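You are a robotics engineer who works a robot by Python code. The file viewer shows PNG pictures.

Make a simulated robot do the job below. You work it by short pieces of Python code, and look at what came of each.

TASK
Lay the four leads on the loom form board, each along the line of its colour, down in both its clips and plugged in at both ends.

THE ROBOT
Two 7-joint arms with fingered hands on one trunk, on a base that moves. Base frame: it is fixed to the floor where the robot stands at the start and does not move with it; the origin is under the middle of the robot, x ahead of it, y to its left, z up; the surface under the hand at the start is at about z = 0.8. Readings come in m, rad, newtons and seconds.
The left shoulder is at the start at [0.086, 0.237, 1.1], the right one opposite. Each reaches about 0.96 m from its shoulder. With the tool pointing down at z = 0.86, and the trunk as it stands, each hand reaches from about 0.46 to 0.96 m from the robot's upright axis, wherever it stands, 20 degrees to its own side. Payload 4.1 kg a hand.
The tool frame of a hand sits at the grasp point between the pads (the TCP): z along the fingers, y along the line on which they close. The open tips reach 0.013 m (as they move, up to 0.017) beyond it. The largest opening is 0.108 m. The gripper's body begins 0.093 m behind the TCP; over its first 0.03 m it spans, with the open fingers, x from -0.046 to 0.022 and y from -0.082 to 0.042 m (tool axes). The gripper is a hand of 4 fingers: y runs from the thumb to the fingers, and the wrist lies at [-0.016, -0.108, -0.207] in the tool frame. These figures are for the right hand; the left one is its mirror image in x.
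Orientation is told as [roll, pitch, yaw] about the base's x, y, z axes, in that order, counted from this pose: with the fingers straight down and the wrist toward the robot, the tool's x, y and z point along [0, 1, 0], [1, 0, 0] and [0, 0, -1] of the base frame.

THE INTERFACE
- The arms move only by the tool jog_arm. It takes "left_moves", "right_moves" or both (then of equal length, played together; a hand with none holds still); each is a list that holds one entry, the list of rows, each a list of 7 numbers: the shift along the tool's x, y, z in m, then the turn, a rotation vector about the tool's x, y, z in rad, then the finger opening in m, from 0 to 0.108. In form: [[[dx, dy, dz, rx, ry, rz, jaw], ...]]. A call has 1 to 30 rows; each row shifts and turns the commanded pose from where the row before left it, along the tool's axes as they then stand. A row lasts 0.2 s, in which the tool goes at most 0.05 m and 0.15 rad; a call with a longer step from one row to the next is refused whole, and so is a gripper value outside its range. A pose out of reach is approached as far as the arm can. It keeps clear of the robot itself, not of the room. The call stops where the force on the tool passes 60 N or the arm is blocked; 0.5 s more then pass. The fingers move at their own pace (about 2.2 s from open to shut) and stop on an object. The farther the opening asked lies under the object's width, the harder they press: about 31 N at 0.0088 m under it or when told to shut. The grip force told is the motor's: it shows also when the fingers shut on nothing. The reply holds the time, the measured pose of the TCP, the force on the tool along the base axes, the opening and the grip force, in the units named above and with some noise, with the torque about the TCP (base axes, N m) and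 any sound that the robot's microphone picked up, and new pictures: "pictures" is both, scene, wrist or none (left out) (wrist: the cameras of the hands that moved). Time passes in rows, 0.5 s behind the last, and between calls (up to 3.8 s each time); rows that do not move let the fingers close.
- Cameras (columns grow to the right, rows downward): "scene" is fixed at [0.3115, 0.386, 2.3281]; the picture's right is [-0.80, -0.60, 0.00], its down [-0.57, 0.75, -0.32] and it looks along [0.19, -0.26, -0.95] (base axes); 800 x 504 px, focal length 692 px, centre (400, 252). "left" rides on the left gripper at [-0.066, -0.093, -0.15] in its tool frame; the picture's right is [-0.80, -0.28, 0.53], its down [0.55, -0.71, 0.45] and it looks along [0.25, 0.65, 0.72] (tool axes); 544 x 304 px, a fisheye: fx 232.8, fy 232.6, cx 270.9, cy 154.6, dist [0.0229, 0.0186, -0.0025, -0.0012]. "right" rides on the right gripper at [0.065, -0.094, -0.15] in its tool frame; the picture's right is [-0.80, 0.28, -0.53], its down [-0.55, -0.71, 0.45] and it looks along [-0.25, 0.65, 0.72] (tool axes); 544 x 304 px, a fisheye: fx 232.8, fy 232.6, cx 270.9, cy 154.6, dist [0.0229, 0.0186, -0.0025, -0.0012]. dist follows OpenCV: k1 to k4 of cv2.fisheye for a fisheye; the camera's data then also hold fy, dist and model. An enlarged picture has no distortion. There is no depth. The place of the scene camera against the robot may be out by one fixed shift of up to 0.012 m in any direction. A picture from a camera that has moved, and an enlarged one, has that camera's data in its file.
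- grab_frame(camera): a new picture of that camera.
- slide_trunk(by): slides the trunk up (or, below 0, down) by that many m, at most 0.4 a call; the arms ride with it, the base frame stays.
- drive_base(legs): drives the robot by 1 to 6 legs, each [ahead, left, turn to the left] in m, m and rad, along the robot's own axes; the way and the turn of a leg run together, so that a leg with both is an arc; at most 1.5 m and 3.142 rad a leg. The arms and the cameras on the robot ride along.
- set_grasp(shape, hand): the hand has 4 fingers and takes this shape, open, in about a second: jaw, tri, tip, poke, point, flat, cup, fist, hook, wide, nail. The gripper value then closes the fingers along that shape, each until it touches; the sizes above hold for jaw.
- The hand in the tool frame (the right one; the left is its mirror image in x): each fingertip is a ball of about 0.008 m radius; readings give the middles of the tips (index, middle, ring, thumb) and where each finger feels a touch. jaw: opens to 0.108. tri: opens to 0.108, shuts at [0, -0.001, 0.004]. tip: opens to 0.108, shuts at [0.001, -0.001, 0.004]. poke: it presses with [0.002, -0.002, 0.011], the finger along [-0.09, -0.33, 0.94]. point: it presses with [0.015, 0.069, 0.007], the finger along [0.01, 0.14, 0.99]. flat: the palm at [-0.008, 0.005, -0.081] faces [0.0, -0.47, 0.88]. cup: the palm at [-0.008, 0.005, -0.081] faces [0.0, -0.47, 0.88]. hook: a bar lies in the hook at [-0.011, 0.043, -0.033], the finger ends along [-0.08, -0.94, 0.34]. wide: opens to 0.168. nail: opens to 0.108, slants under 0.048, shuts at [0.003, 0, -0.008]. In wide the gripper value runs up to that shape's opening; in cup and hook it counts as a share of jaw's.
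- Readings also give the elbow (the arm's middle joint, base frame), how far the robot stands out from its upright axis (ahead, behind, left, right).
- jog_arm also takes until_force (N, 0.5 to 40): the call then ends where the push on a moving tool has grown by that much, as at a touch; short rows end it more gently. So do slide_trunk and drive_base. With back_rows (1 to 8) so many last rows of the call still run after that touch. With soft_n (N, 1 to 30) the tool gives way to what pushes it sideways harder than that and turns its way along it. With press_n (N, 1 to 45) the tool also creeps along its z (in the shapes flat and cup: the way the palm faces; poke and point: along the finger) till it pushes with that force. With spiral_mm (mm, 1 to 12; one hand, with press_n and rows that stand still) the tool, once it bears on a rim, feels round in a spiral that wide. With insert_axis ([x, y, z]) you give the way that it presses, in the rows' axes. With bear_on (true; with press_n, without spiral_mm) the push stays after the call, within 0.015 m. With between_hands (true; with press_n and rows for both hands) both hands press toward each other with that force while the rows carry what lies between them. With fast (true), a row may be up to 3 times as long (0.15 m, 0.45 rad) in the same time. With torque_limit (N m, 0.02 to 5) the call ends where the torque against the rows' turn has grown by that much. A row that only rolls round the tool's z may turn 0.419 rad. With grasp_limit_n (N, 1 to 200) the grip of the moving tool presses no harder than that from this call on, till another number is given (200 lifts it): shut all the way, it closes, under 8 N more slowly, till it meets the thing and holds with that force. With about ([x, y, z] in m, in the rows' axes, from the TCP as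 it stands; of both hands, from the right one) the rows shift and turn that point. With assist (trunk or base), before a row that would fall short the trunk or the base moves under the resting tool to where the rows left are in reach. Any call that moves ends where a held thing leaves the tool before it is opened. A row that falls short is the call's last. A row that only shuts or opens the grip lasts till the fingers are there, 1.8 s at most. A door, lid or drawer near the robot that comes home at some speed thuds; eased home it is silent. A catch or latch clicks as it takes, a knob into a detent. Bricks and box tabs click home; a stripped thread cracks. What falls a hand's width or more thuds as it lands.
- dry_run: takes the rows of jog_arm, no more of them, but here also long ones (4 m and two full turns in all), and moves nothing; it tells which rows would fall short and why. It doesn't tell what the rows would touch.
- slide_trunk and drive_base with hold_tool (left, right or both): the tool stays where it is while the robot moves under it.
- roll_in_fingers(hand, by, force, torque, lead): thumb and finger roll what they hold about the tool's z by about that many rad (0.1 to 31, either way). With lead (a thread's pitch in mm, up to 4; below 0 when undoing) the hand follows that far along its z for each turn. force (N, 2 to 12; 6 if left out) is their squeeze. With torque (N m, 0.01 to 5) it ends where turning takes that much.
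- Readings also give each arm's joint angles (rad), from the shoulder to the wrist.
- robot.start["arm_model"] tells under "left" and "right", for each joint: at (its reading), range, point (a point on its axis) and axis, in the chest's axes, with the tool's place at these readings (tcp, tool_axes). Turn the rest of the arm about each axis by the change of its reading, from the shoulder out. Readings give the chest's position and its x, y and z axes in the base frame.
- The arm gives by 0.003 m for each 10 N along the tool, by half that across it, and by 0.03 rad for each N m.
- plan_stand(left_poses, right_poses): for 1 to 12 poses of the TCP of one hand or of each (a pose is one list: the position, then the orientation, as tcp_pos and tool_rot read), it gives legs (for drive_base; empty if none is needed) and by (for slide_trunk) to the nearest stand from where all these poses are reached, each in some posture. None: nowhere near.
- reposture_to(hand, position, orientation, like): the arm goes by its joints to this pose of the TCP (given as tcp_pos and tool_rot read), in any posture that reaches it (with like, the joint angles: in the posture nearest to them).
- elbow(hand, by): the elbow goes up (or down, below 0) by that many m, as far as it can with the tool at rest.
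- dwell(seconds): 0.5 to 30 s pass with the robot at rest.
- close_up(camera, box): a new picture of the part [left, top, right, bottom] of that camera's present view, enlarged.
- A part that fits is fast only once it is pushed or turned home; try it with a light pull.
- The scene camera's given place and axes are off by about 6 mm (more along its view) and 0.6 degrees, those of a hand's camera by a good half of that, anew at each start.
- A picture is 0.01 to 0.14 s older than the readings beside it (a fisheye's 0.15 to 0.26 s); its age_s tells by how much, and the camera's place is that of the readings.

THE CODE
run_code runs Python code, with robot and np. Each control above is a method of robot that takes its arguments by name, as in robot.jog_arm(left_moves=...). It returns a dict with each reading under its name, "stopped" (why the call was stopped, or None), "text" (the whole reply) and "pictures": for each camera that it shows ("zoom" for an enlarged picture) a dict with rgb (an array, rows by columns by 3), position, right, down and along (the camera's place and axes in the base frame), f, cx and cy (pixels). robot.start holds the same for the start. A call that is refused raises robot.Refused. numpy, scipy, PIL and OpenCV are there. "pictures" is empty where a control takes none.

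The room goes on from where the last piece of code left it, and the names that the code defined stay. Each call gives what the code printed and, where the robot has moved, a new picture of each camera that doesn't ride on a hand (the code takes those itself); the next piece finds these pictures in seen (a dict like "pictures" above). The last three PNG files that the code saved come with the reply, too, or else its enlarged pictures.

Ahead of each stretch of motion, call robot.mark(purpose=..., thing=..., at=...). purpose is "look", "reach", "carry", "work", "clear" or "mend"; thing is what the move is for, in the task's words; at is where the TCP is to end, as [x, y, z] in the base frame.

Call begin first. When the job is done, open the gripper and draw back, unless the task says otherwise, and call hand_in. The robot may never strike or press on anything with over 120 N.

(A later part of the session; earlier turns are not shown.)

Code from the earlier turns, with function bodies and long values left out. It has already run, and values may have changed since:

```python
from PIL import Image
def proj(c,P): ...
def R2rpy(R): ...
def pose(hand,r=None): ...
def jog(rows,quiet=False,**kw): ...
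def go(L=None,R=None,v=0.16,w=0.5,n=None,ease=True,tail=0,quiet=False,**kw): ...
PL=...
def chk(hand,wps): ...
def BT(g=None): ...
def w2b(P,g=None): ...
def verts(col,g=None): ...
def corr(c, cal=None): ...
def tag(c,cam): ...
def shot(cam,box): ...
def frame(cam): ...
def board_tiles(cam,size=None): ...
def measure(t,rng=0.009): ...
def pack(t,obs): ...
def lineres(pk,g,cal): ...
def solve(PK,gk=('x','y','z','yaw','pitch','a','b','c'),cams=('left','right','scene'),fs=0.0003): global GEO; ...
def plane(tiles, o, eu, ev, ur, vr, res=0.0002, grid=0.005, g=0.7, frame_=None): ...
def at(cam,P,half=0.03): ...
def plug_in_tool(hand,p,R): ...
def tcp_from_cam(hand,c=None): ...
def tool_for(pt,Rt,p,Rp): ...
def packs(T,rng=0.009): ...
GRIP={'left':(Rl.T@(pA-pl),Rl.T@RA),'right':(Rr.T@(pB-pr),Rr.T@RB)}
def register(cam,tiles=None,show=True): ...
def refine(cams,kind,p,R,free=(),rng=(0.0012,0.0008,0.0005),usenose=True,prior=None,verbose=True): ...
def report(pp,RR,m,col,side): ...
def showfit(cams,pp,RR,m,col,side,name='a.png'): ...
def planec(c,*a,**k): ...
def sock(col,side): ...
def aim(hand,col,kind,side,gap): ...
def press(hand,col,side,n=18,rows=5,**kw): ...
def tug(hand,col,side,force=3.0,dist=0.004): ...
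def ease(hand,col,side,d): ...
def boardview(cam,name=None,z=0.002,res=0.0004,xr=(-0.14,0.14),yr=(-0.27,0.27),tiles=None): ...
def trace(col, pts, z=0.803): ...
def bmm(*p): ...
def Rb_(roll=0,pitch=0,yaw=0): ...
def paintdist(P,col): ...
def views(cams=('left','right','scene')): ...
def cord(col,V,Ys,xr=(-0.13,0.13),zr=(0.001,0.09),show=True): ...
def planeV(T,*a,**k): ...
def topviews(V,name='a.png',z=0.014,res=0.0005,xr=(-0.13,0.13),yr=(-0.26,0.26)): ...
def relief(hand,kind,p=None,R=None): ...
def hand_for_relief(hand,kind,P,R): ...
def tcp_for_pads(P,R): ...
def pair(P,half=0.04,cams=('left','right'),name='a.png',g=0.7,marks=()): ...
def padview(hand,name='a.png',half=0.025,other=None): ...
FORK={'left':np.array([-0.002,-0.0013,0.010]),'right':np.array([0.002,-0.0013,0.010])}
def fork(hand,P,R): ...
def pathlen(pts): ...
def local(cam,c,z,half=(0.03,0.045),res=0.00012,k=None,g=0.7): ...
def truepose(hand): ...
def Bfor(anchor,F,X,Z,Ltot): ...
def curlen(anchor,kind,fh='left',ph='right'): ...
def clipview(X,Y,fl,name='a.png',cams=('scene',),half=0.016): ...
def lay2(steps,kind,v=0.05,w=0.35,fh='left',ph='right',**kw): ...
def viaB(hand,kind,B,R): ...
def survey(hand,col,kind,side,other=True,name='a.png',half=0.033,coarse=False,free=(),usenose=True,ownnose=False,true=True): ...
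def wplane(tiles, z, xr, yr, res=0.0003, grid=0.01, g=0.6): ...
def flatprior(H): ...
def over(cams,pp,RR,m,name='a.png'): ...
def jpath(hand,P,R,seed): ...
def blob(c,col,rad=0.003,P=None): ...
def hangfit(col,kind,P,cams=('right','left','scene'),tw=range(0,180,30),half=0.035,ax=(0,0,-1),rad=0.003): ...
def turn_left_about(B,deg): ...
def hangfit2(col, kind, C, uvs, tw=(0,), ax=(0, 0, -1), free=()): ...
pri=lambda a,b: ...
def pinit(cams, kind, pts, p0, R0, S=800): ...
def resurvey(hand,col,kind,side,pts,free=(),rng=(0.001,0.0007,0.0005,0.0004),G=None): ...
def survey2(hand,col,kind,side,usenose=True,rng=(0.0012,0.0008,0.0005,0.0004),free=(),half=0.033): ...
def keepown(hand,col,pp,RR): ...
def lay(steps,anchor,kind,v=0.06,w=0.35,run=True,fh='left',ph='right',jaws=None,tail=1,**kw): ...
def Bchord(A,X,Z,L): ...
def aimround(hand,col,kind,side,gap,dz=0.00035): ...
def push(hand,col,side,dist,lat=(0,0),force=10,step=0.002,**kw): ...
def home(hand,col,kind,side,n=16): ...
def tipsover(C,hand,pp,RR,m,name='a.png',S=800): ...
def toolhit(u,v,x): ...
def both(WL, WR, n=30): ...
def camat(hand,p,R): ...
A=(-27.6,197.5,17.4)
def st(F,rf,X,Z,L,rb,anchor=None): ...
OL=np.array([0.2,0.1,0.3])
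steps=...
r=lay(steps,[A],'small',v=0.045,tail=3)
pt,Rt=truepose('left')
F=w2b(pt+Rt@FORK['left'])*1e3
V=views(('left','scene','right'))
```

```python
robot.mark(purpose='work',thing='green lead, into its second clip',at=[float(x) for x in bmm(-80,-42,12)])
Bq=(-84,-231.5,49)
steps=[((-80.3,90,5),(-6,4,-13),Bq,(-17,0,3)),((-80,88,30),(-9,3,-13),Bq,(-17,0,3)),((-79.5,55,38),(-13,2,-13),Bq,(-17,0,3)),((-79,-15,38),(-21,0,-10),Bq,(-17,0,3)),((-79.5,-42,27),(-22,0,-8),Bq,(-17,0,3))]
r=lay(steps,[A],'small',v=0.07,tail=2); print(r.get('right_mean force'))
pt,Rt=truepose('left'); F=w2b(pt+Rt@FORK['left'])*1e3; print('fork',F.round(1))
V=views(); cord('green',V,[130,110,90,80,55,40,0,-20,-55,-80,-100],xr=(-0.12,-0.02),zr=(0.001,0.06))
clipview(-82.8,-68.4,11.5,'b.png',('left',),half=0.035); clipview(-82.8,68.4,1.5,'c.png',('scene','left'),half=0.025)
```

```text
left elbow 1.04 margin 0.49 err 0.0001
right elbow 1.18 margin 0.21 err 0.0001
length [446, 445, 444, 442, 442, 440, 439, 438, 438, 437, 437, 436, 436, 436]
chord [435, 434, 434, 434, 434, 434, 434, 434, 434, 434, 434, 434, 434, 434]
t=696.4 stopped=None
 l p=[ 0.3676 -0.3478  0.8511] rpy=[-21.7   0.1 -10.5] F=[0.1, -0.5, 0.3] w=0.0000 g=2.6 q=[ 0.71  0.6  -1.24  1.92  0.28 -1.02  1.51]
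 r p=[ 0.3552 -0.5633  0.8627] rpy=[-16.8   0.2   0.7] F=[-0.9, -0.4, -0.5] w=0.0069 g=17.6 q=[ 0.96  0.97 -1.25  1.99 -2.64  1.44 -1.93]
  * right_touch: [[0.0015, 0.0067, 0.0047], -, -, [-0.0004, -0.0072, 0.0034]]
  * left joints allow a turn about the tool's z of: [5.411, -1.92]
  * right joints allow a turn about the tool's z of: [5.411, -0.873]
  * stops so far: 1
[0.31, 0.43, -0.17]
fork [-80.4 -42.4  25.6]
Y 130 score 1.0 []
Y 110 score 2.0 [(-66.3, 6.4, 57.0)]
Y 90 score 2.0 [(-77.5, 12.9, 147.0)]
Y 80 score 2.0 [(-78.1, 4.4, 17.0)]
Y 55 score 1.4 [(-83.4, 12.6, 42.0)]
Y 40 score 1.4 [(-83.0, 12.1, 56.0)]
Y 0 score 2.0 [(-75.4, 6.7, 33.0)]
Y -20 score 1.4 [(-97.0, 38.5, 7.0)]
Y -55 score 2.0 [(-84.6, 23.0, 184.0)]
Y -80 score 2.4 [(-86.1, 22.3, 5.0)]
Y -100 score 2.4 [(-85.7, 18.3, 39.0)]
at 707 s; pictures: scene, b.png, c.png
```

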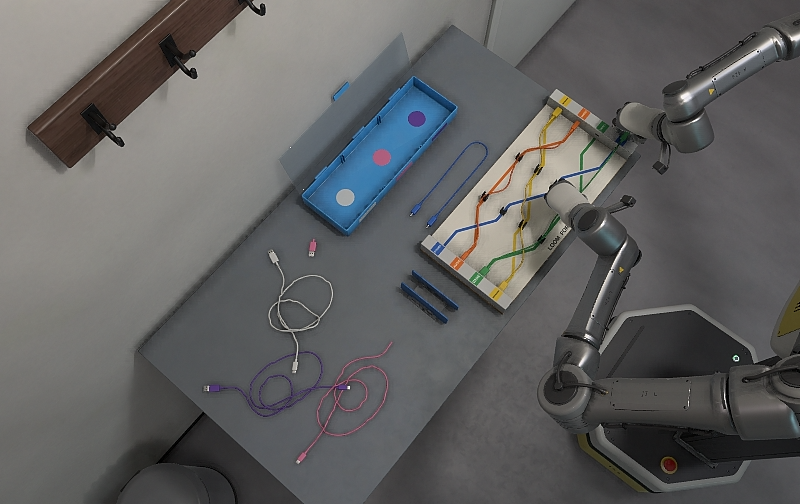

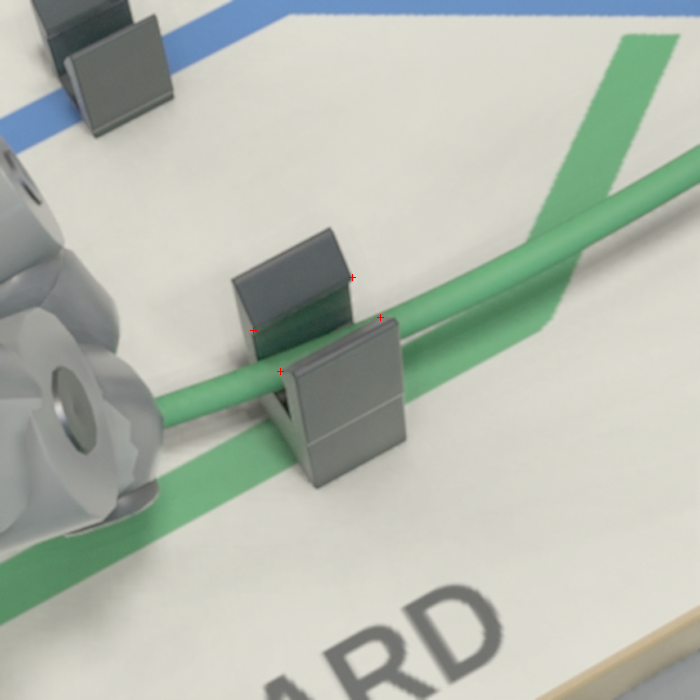

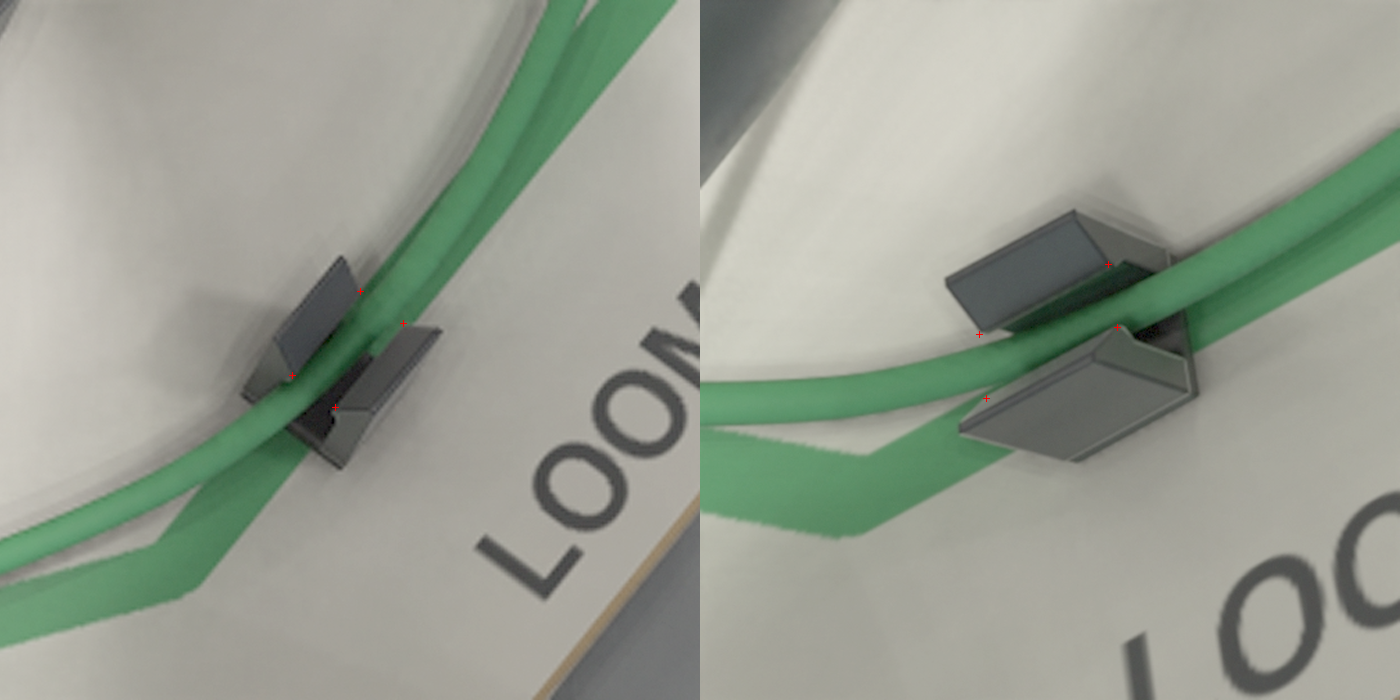

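```python
V=views(('left','scene'))
Image.fromarray(np.vstack([local('left',(-80,-20),10,half=(0.03,0.06),res=0.00015)])).save('b.png')
Rf=Rb_(-22,0,-6); OL=np.array([0.8,0.4,1.2])
r=go(L=[(fork('left',bmm(*(np.array([-76.5,-38,17])+OL)),Rf),Rf,0.0),(fork('left',bmm(*(np.array([-76.5,-36,6.5])+OL)),Rf),Rf,0.0)],v=0.035,quiet=True)
p,R=pose('left'); r=jog({'left':[[0,0,0,0,0,0,0.0]]*4},press_n=3.5,insert_axis=[float(x) for x in R.T@[0,0,-1]])
pt,Rt=truepose('left'); F=w2b(pt+Rt@FORK['left'])*1e3; print('fork',F.round(1),r.get('left_mean force'))
clipview(-82.8,-60,5,'a.png',('left',),half=0.04)
```

```text
t=716.8 stopped=None
 l p=[ 0.3714 -0.3408  0.826 ] rpy=[-22.   0.  -8.] F=[-1.7, -0.2, 3.7] w=0.0000 g=2.6 q=[ 0.66  0.58 -1.23  1.87  0.22 -0.99  1.53]
 r p=[ 0.355  -0.5631  0.8628] rpy=[-16.8   0.2   0.6] F=[-0.2, 0.2, 0.8] w=0.0069 g=17.8 q=[ 0.96  0.97 -1.25  1.99 -2.64  1.43 -1.93]
  * right_touch: [[0.0006, 0.0061, 0.0037], -, -, [-0.0001, -0.0068, 0.0027]]
  * left joints allow a turn about the tool's z of: [6.109, -1.92]
  * stops so far: 1
fork [-76.6 -36.8   1.1] [-0.56, -0.39, 2.97]
at 717 s; pictures: scene, b.png, a.png
```

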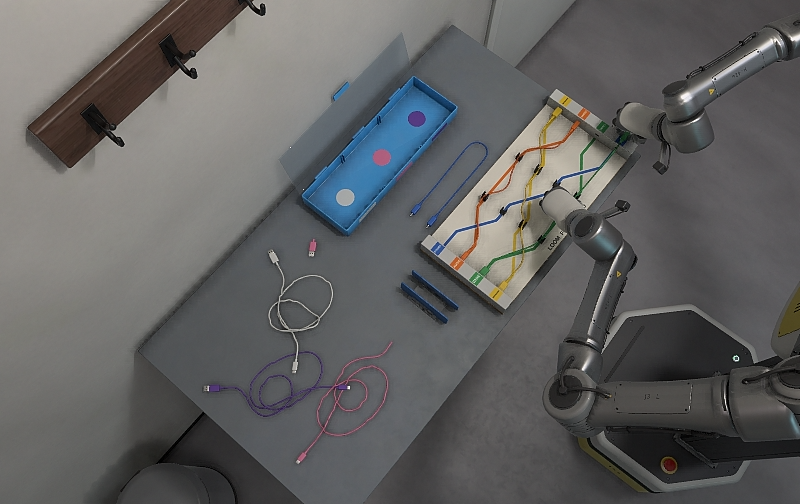

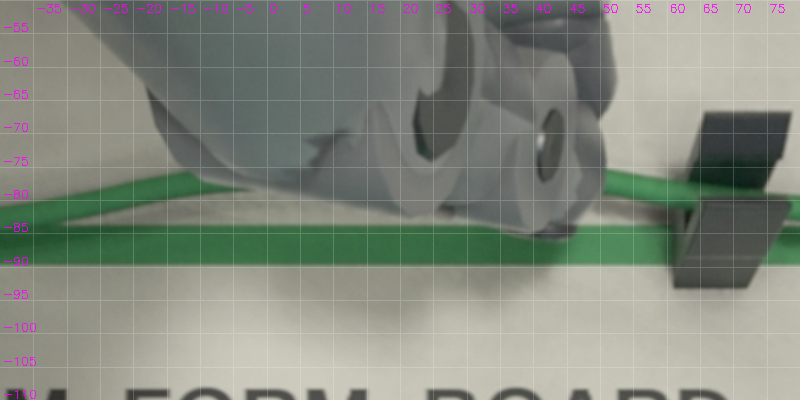

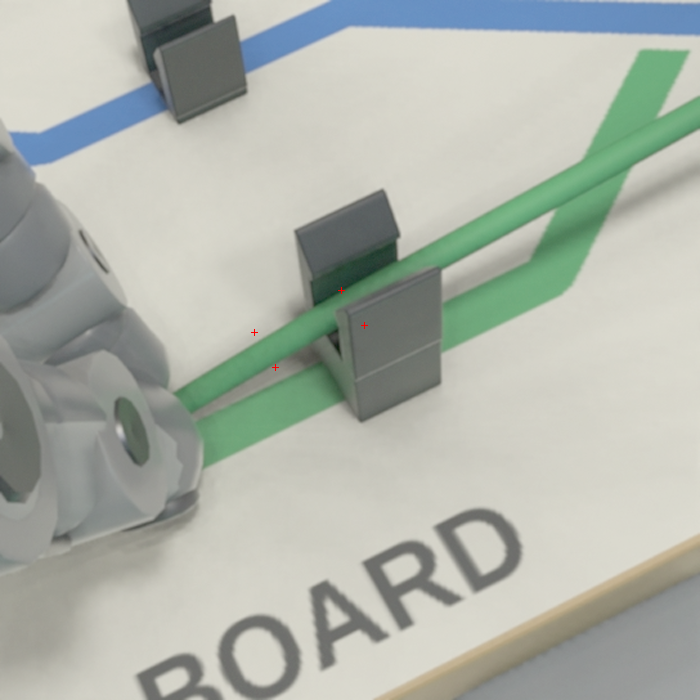

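```python
G0=GRIP['right']
pp,RR,e=survey2('right','green','small','right',rng=(0.002,0.0015,0.001,0.0006,0.0004)); print(G0,GRIP['right'])
```

```text
[[(58, 0.05), (34, 0.14), 0], [(70, 0.05), (25, 0.09), (9, 0.08)]] 
tip - socket, board axes (X,Y,Z) mm [-55.14 -41.39  32.17] turn about X,Y,Z deg [-3.4  2.1  1.8]
(array([-0.01331157, -0.00250047,  0.00592808]), array([[-0.95334228, -0.00251737, -0.30188105],
       [-0.01929383,  0.99842904,  0.05260419],
       [ 0.30127438,  0.05597424, -0.95189318]])) (array([-0.01545684, -0.0022328 ,  0.00675946]), array([[-0.97259694, -0.00798762, -0.23236049],
       [-0.01665169,  0.99923627,  0.03534966],
       [ 0.23190067,  0.03825017, -0.97198714]]))
at 717 s; pictures: a.png
```

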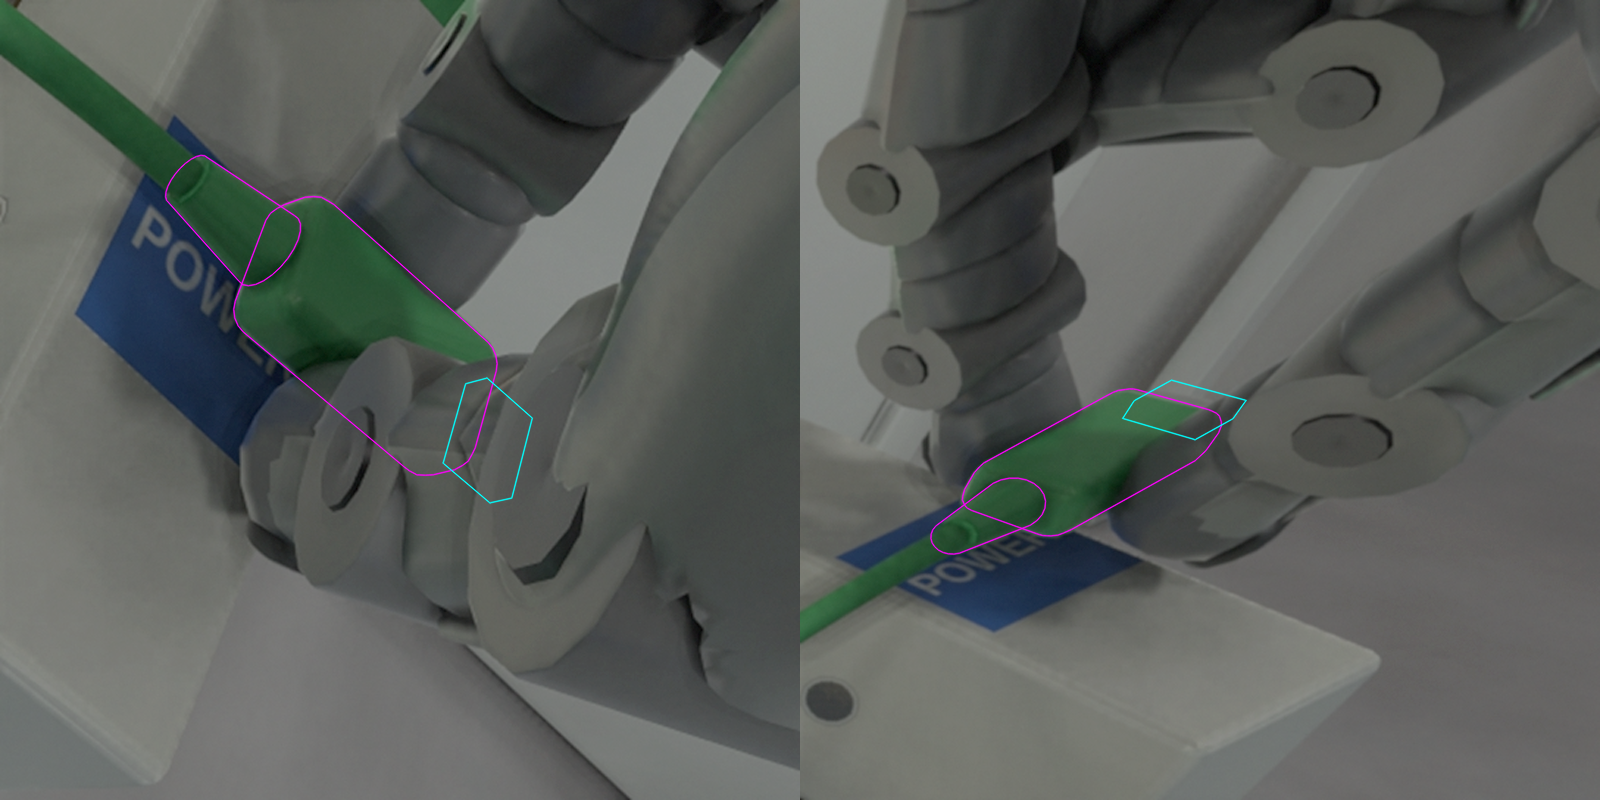

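```python
PhR,RhR=aim('right','green','small','right',0.008); print(w2b(relief('right','small',PhR,RhR))*1e3,np.degrees(R2rpy(RhR)))
robot.mark(purpose='carry',thing='green lead, small plug',at=[float(x) for x in PhR])
p,R=pose('left'); Rb=BT()[1]; Bh=w2b(relief('right','small',PhR,RhR))*1e3
def Lw(dy,dx=0): return (p+Rb@[dx/1000,dy/1000,0],R,0.0)
WL=[Lw(0.5),Lw(4,1),Lw(10,2.5),Lw(11.5,3)]
WR=[viaB('right','small',(-58,-225,49.5),Rb_(-16,0,6)),viaB('right','small',(-33,-206,49),Rb_(-14,0,7)),viaB('right','small',(-24,Bh[1]+0.5,44),RhR),(PhR,RhR,0.0)]
chk('right',WR)
P_,rows=both(WL,WR,15)
for h in rows: rows[h]+=[[0,0,0,0,0,0,0.0]]*2
print([np.round(w2b(relief('right','small',a[0],a[1]))*1e3).tolist() for a in P_['right']])
r=jog(rows); print(r.get('left_mean force'),r.get('right_mean force'))
pp,RR,e=survey2('right','green','small','right',rng=(0.0015,0.001,0.0006,0.0004))
V=views(); topviews(V,'b.png',z=0.012,xr=(-0.13,0.02))
```

```text
[ -27.6 -183.2   17.1] [-13.44464393  -2.0258086   -1.3201899 ]
right min elbow z 1.146 max err 0.0002 min margin 0.17 q [ 0.96  0.8  -1.24  1.74 -2.69  1.34 -1.93]
[[-82.0, -232.0, 47.0], [-76.0, -231.0, 48.0], [-67.0, -229.0, 49.0], [-59.0, -225.0, 49.0], [-50.0, -221.0, 50.0], [-41.0, -214.0, 49.0], [-34.0, -208.0, 49.0], [-30.0, -201.0, 49.0], [-27.0, -193.0, 48.0], [-25.0, -186.0, 46.0], [-24.0, -183.0, 44.0], [-24.0, -183.0, 38.0], [-26.0, -183.0, 28.0], [-27.0, -183.0, 20.0], [-28.0, -183.0, 17.0]]
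t=720.7 stopped=None
 l p=[ 0.3745 -0.3318  0.8253] rpy=[-22.    0.   -7.9] F=[0.5, -2.5, 4.2] w=0.0000 g=3.0 q=[ 0.65  0.6  -1.22  1.87  0.23 -0.97  1.52]
 r p=[ 0.4115 -0.5182  0.834 ] rpy=[-13.2  -1.9  -1.3] F=[0.7, -0.5, -0.7] w=0.0069 g=17.8 q=[ 0.97  0.81 -1.25  1.76 -2.68  1.35 -1.91]
  * right_touch: [[0.0004, 0.0058, 0.0042], -, -, [-0.0008, -0.0067, 0.0026]]
  * left joints allow a turn about the tool's z of: [6.109, -1.92]
  * right joints allow a turn about the tool's z of: [5.76, -0.873]
  * stops so far: 1
[-0.07, -1.84, 4.62] [0.43, -0.23, 0.11]
[[(50, 0.14), (25, 0.04), 0], [(66, 0.06), (29, 0.09), (13, 0.19)]] 
tip - socket, board axes (X,Y,Z) mm [-0.51  9.13  0.91] turn about X,Y,Z deg [4.2 1.7 0.5]
at 733 s; pictures: scene, a.png, b.png
```

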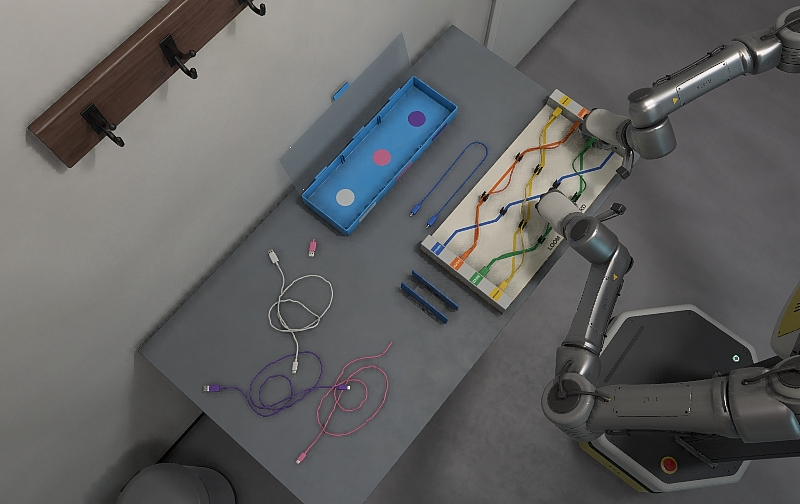

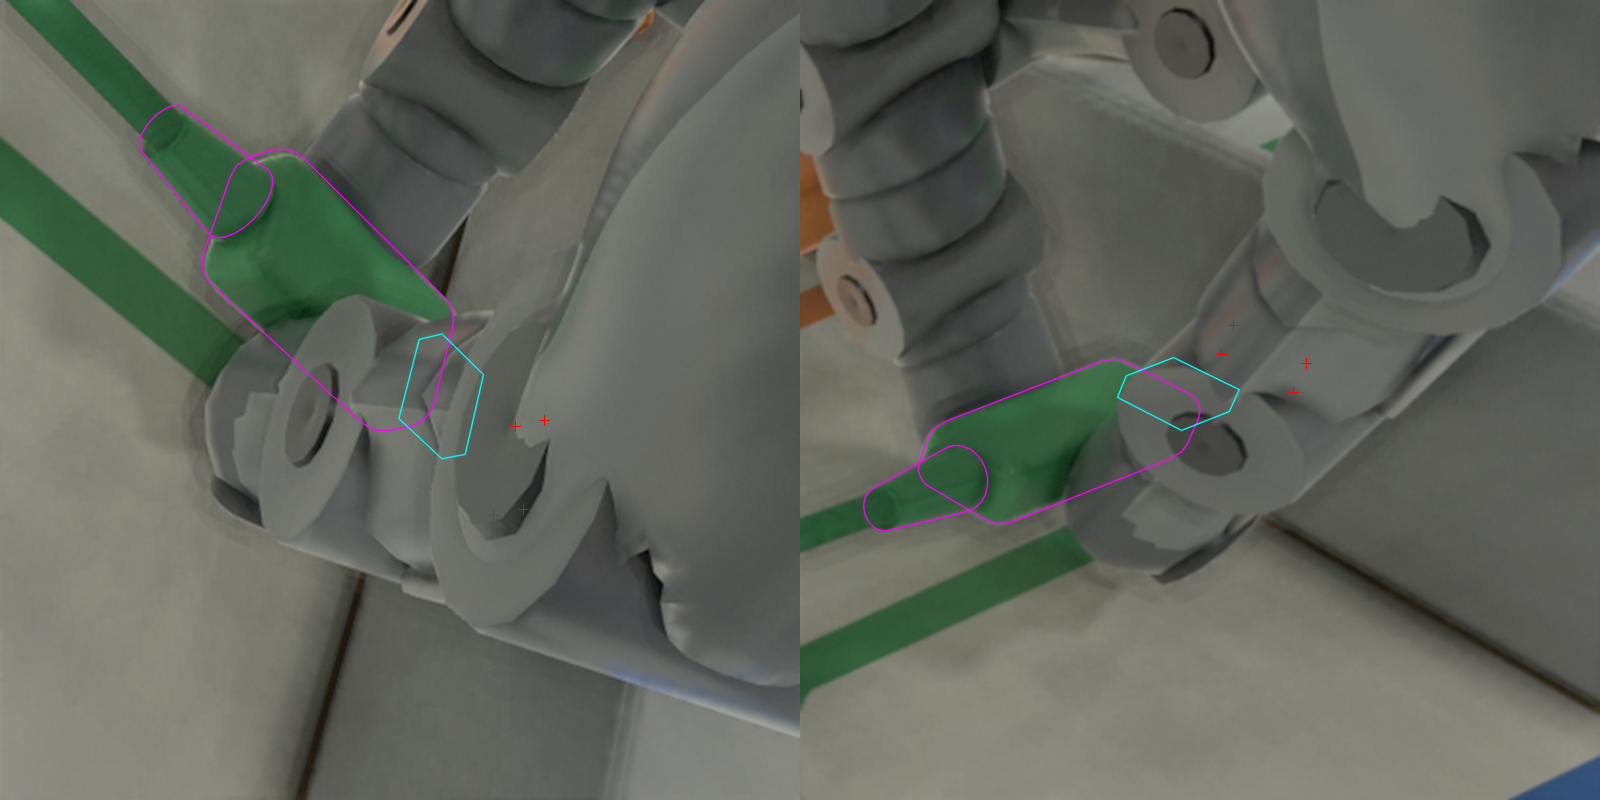

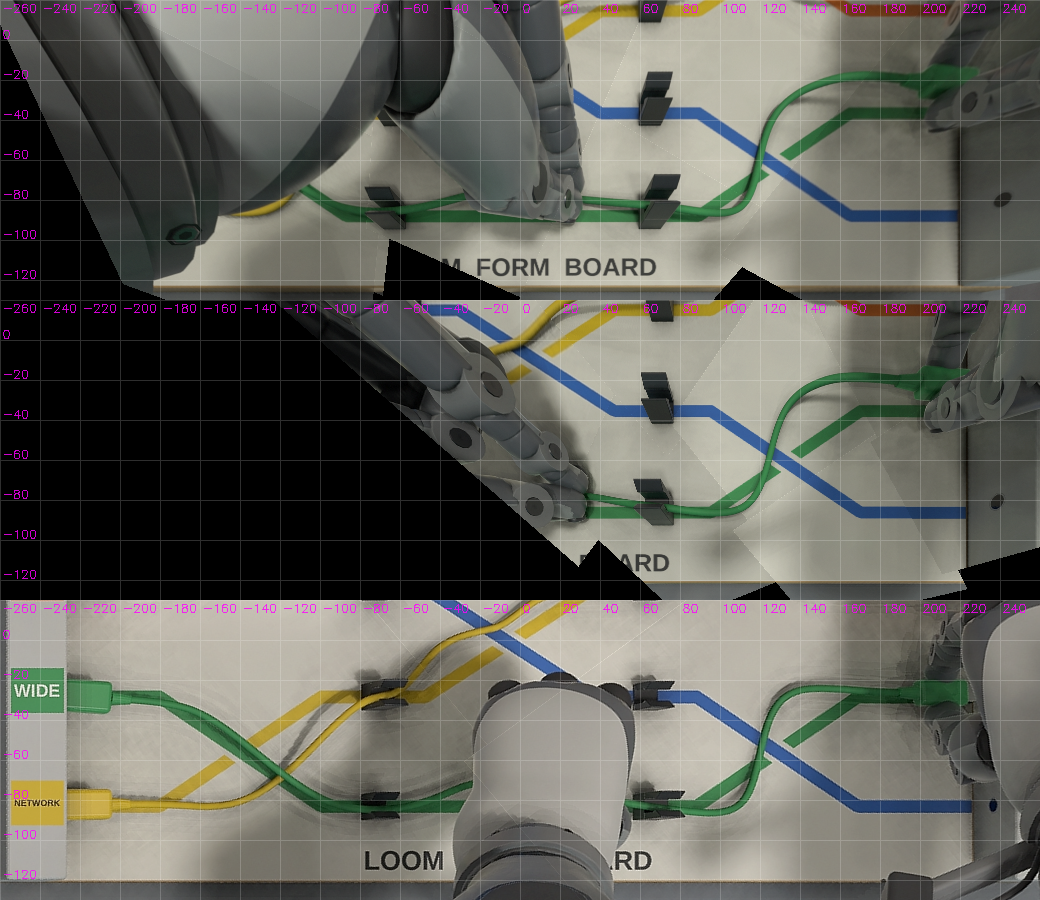

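```python
S,RS=sock('green','right')
for F,rp in[((52,30,55),(-22,0,-13)),((55,40,60),(-18,0,-13)),((55,20,50),(-15,0,-15))]:
    Rf=Rb_(*rp); Pf=fork('left',bmm(*F),Rf); cm=camat('left',Pf,Rf); d=w2b(cm['position'])*1e3
    print(F,rp,'cam',d.round(),'uv',proj(cm,S).round(),'angle',np.degrees(np.arctan2(d[1]+233,d[2]-17)).round()); 
    p,R=pose('left'); chk('left',[(p+[0,0.004,0.045],R),(Pf,Rf)])
z=corr(at('scene',S+[0,0.012,0],0.025)); over([z],pp,RR,PL['small'],'b.png')
clipview(-27.6,68.4,11.5,'c.png',('scene',),half=0.03)
```

```text
(52, 30, 55) (-22, 0, -13) cam [-38.  51. 230.] uv [486. 144.] angle 53.0
left min elbow z 1.031 max err 0.0001 min margin 0.56 q [ 0.94  0.69 -1.24  1.59  0.77 -0.69  1.14]
(55, 40, 60) (-18, 0, -13) cam [-38.  49. 235.] uv [497. 134.] angle 52.0
left min elbow z 1.031 max err 0.0001 min margin 0.55 q [ 0.95  0.69 -1.24  1.6   0.74 -0.76  1.14]
(55, 20, 50) (-15, 0, -15) cam [-40.  24. 224.] uv [495. 123.] angle 51.0
left min elbow z 1.031 max err 0.0001 min margin 0.56 q [ 0.97  0.64 -1.27  1.57  0.71 -0.78  1.12]
at 738 s; pictures: b.png, c.png
```

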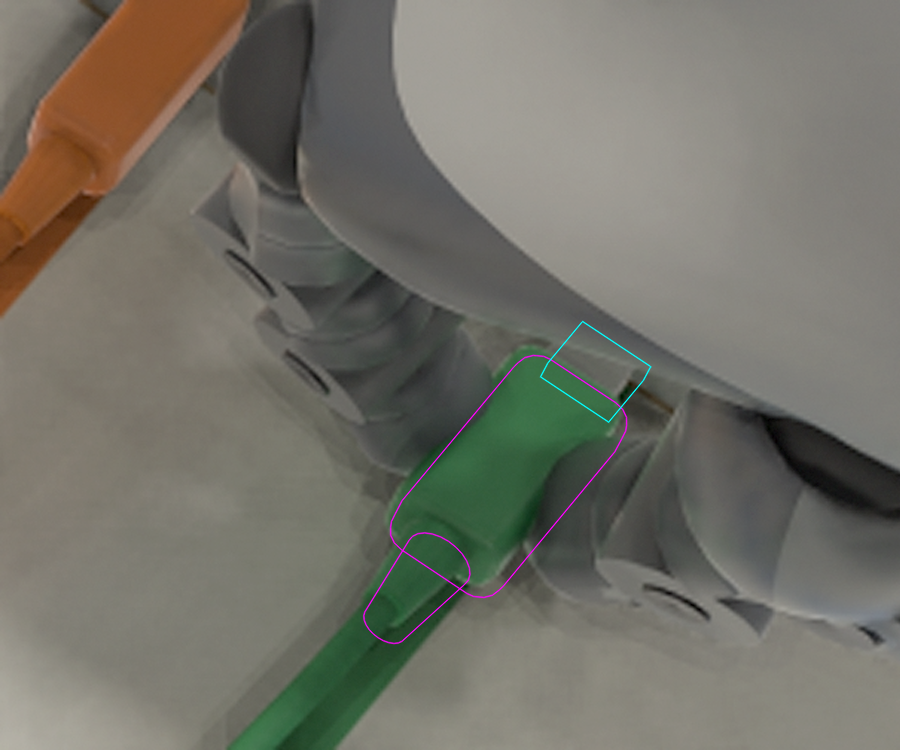

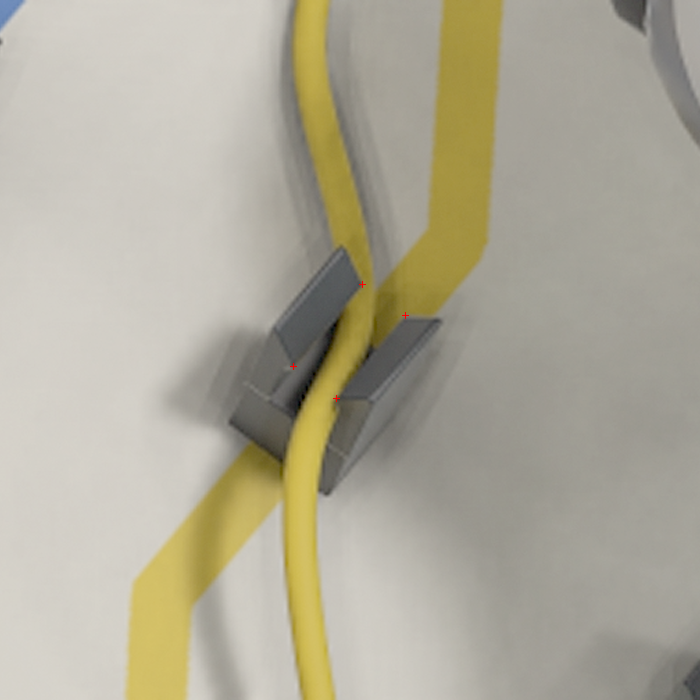

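```python
Rf=Rb_(-22,0,-13); Pf=fork('left',bmm(60,35,55),Rf); p,R=pose('left')
robot.mark(purpose='clear',thing='green lead, cord',at=[float(x) for x in Pf])
r=go(L=[(p+[0.002,0.002,0.025],R,0.0),(p+[0.03,0.016,0.052],R,0.0),(Pf,Rf,0.0)],v=0.11,tail=2)
pp,RR,e=survey2('right','green','small','right',rng=(0.0015,0.001,0.0006,0.0004))
V=views(); topviews(V,'b.png',z=0.012,xr=(-0.13,0.02))
```

```text
t=741.0 stopped=None
 l p=[ 0.5099 -0.2758  0.8764] rpy=[-22.2  -0.2 -15.2] F=[0.1, -0.1, 0.2] w=0.0000 g=2.2 q=[ 0.94  0.7  -1.23  1.58  0.78 -0.69  1.12]
 r p=[ 0.4118 -0.5179  0.8341] rpy=[-13.2  -1.9  -1.3] F=[0.6, -0.7, -0.2] w=0.0069 g=18.2 q=[ 0.96  0.81 -1.23  1.76 -2.69  1.35 -1.92]
  * right_touch: [[0.001, 0.0059, 0.004], -, -, [-0.0003, -0.0072, 0.0029]]
  * left joints allow a turn about the tool's z of: [0.349, -2.269]
  * stops so far: 1
[[(59, 0.05), (31, 0.13), 0], [(68, 0.12), (13, 0.27), (26, 0.05)]] 
tip - socket, board axes (X,Y,Z) mm [ 0.71  7.98 -1.37] turn about X,Y,Z deg [6.5 1.9 0.2]
at 751 s; pictures: scene, a.png, b.png
```

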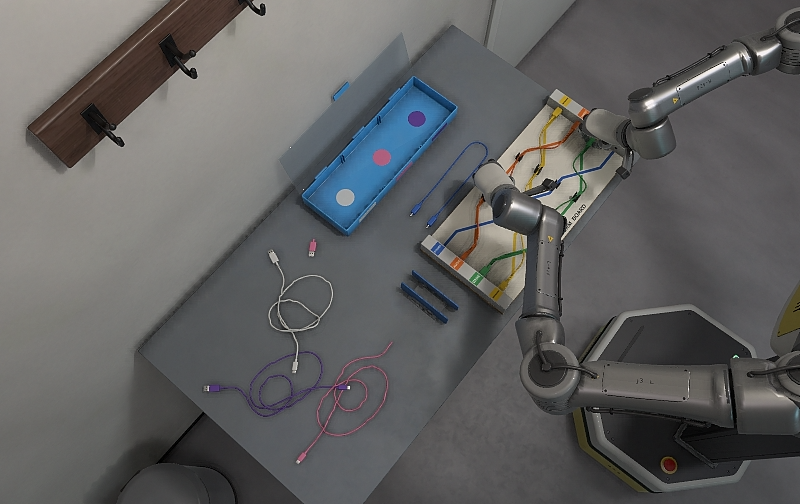

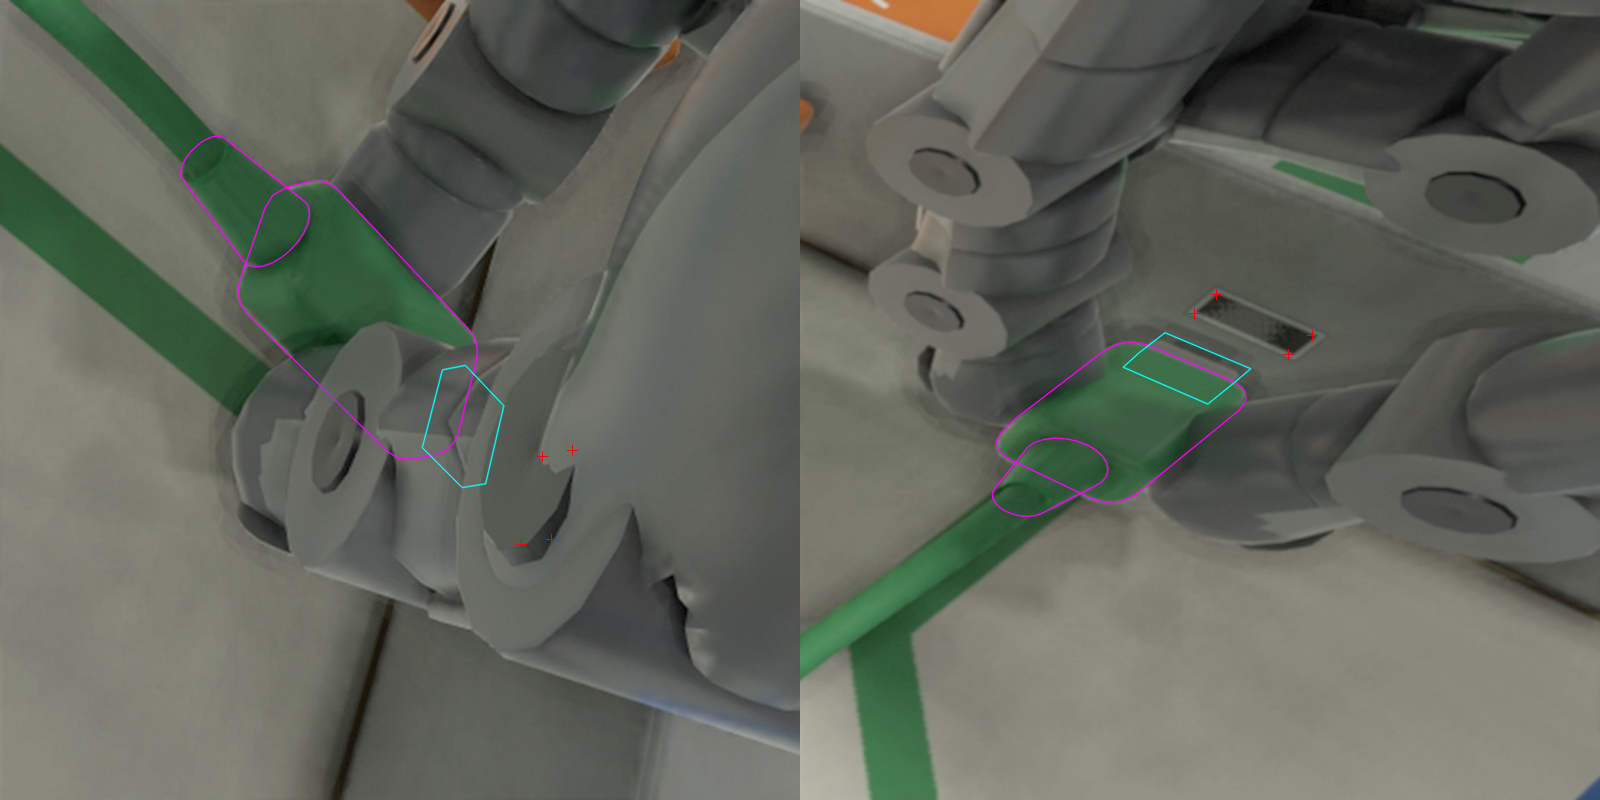

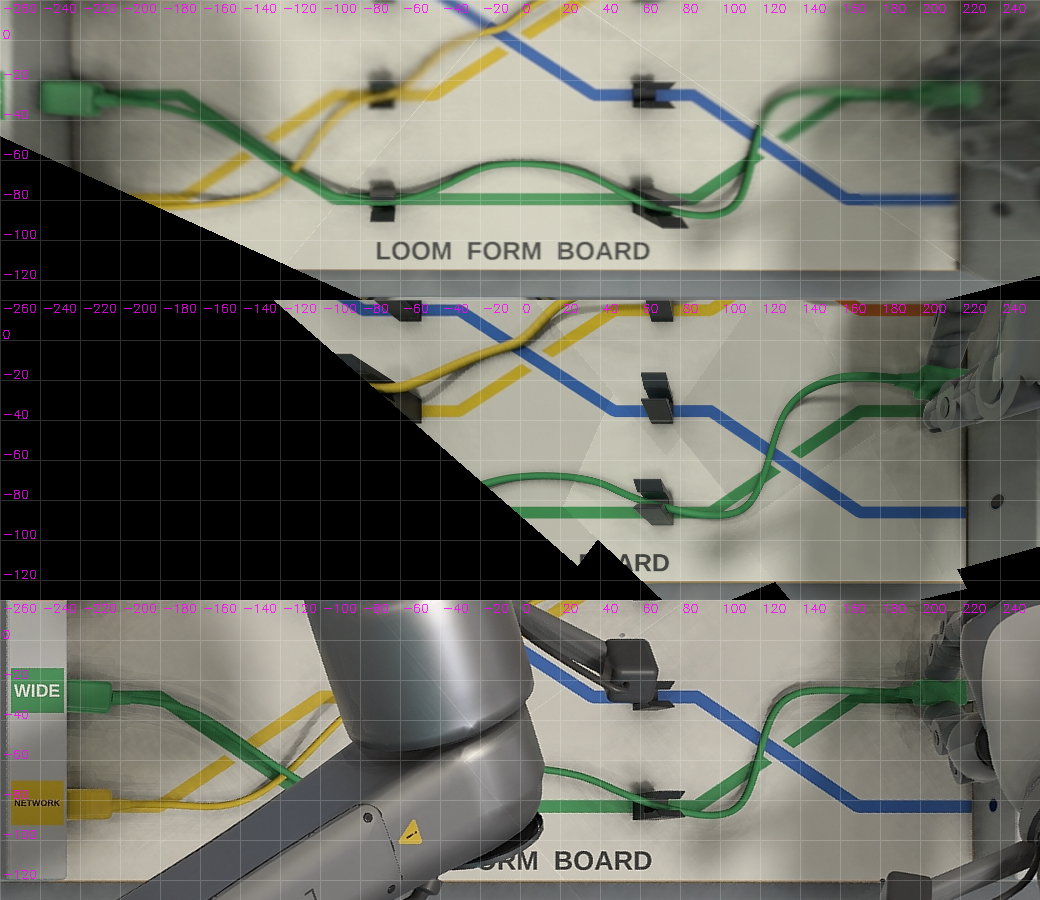

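```python
P,R=aim('right','green','small','right',0.0022)
robot.mark(purpose='work',thing='green lead, small plug into its socket',at=[float(x) for x in aim('right','green','small','right',-0.0065)[0]])
r=go(R=[(P+[0,0,0.00035],R,0.0)],n=4,tail=2)
pp,RR,e=survey2('right','green','small','right')
```

```text
t=753.0 stopped=None
 l p=[ 0.5098 -0.2757  0.8764] rpy=[-22.2  -0.2 -15.2] F=[-0.3, 0.6, 0.3] w=0.0000 g=2.9 q=[ 0.94  0.7  -1.23  1.58  0.78 -0.69  1.12]
 r p=[ 0.4132 -0.5226  0.833 ] rpy=[-20.2  -3.8  -1.3] F=[0.9, 0.5, -0.1] w=0.0069 g=17.8 q=[ 0.98  0.76 -1.28  1.76 -2.77  1.47 -1.92]
  * right_touch: [[0.0017, 0.006, 0.0039], -, -, [0.0002, -0.0071, 0.0037]]
  * right joints allow a turn about the tool's z of: [5.76, -0.873]
  * stops so far: 1
[[(58, 0.03), (30, 0.06), 0], [(69, 0.1), (19, 0.09), (20, 0.24)]] 
tip - socket, board axes (X,Y,Z) mm [ 0.01  2.6  -0.77] turn about X,Y,Z deg [ 1.6 -1.2  0.4]
at 757 s; pictures: scene, a.png
```

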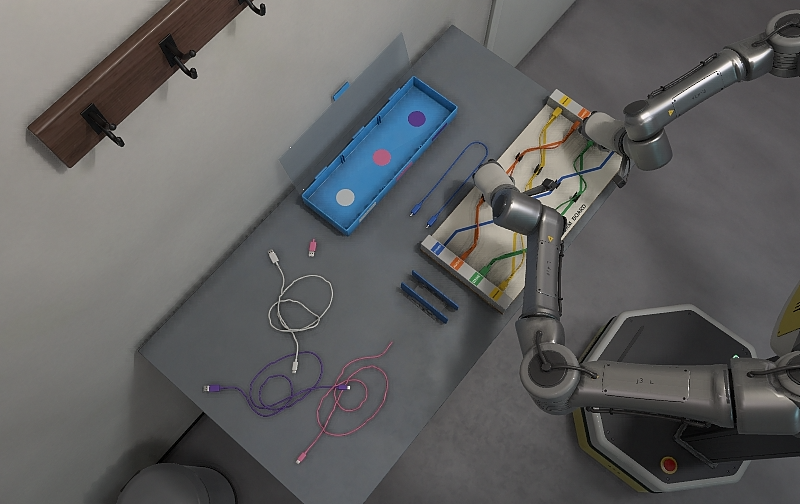

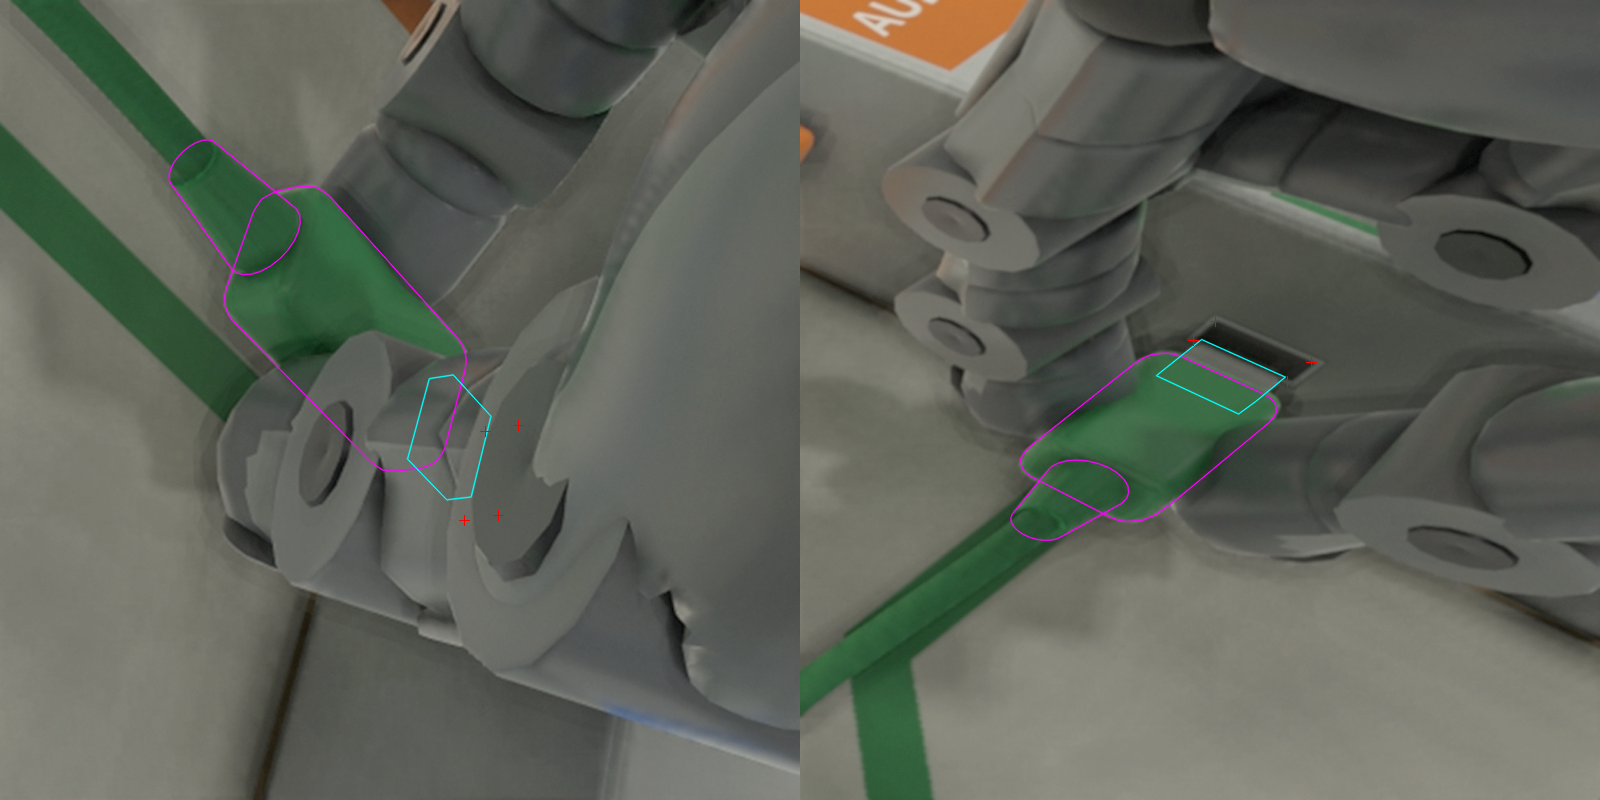

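```python
r=push('right','green','right',0.009,lat=(0.0,0.0011),force=7)
pp,RR,e=survey2('right','green','small','right',usenose=False)
```

```text
t=760.9 stopped=stopped in row 7 (right hand): the force on the tool changed by as much as was asked; the commanded pose now lies on the row's line, as far along as the tool got
 l p=[ 0.5099 -0.2755  0.8763] rpy=[-22.2  -0.2 -15.2] F=[-0.1, 0.3, -0.2] w=0.0000 g=2.0 q=[ 0.94  0.7  -1.23  1.58  0.78 -0.69  1.12]
 r p=[ 0.412  -0.5261  0.8345] rpy=[-20.2  -3.8  -1.3] F=[-0.3, 2.4, 0.4] w=0.0073 g=18.0 q=[ 0.98  0.78 -1.28  1.77 -2.76  1.46 -1.92]
  * right_touch: [[0.0009, 0.0054, 0.0041], -, -, [0.0011, -0.0069, 0.0028]]
  * right joints allow a turn about the tool's z of: [5.76, -0.873]
  * stops so far: 1
  * stopped in row 7 (right hand): the force on the tool changed by as much as was asked; the commanded pose now lies on the row's line, as far along as the tool got
moved (board axes) mm [-1.1 -3.5  1.5]
[[(58, 0.05), (30, 0.14), 0], [(78, 0.1), (19, 0.03), 0]] 
tip - socket, board axes (X,Y,Z) mm [ 0.49 -1.2   1.14] turn about X,Y,Z deg [1.9 0.2 0.6]
at 761 s; pictures: scene, a.png
```

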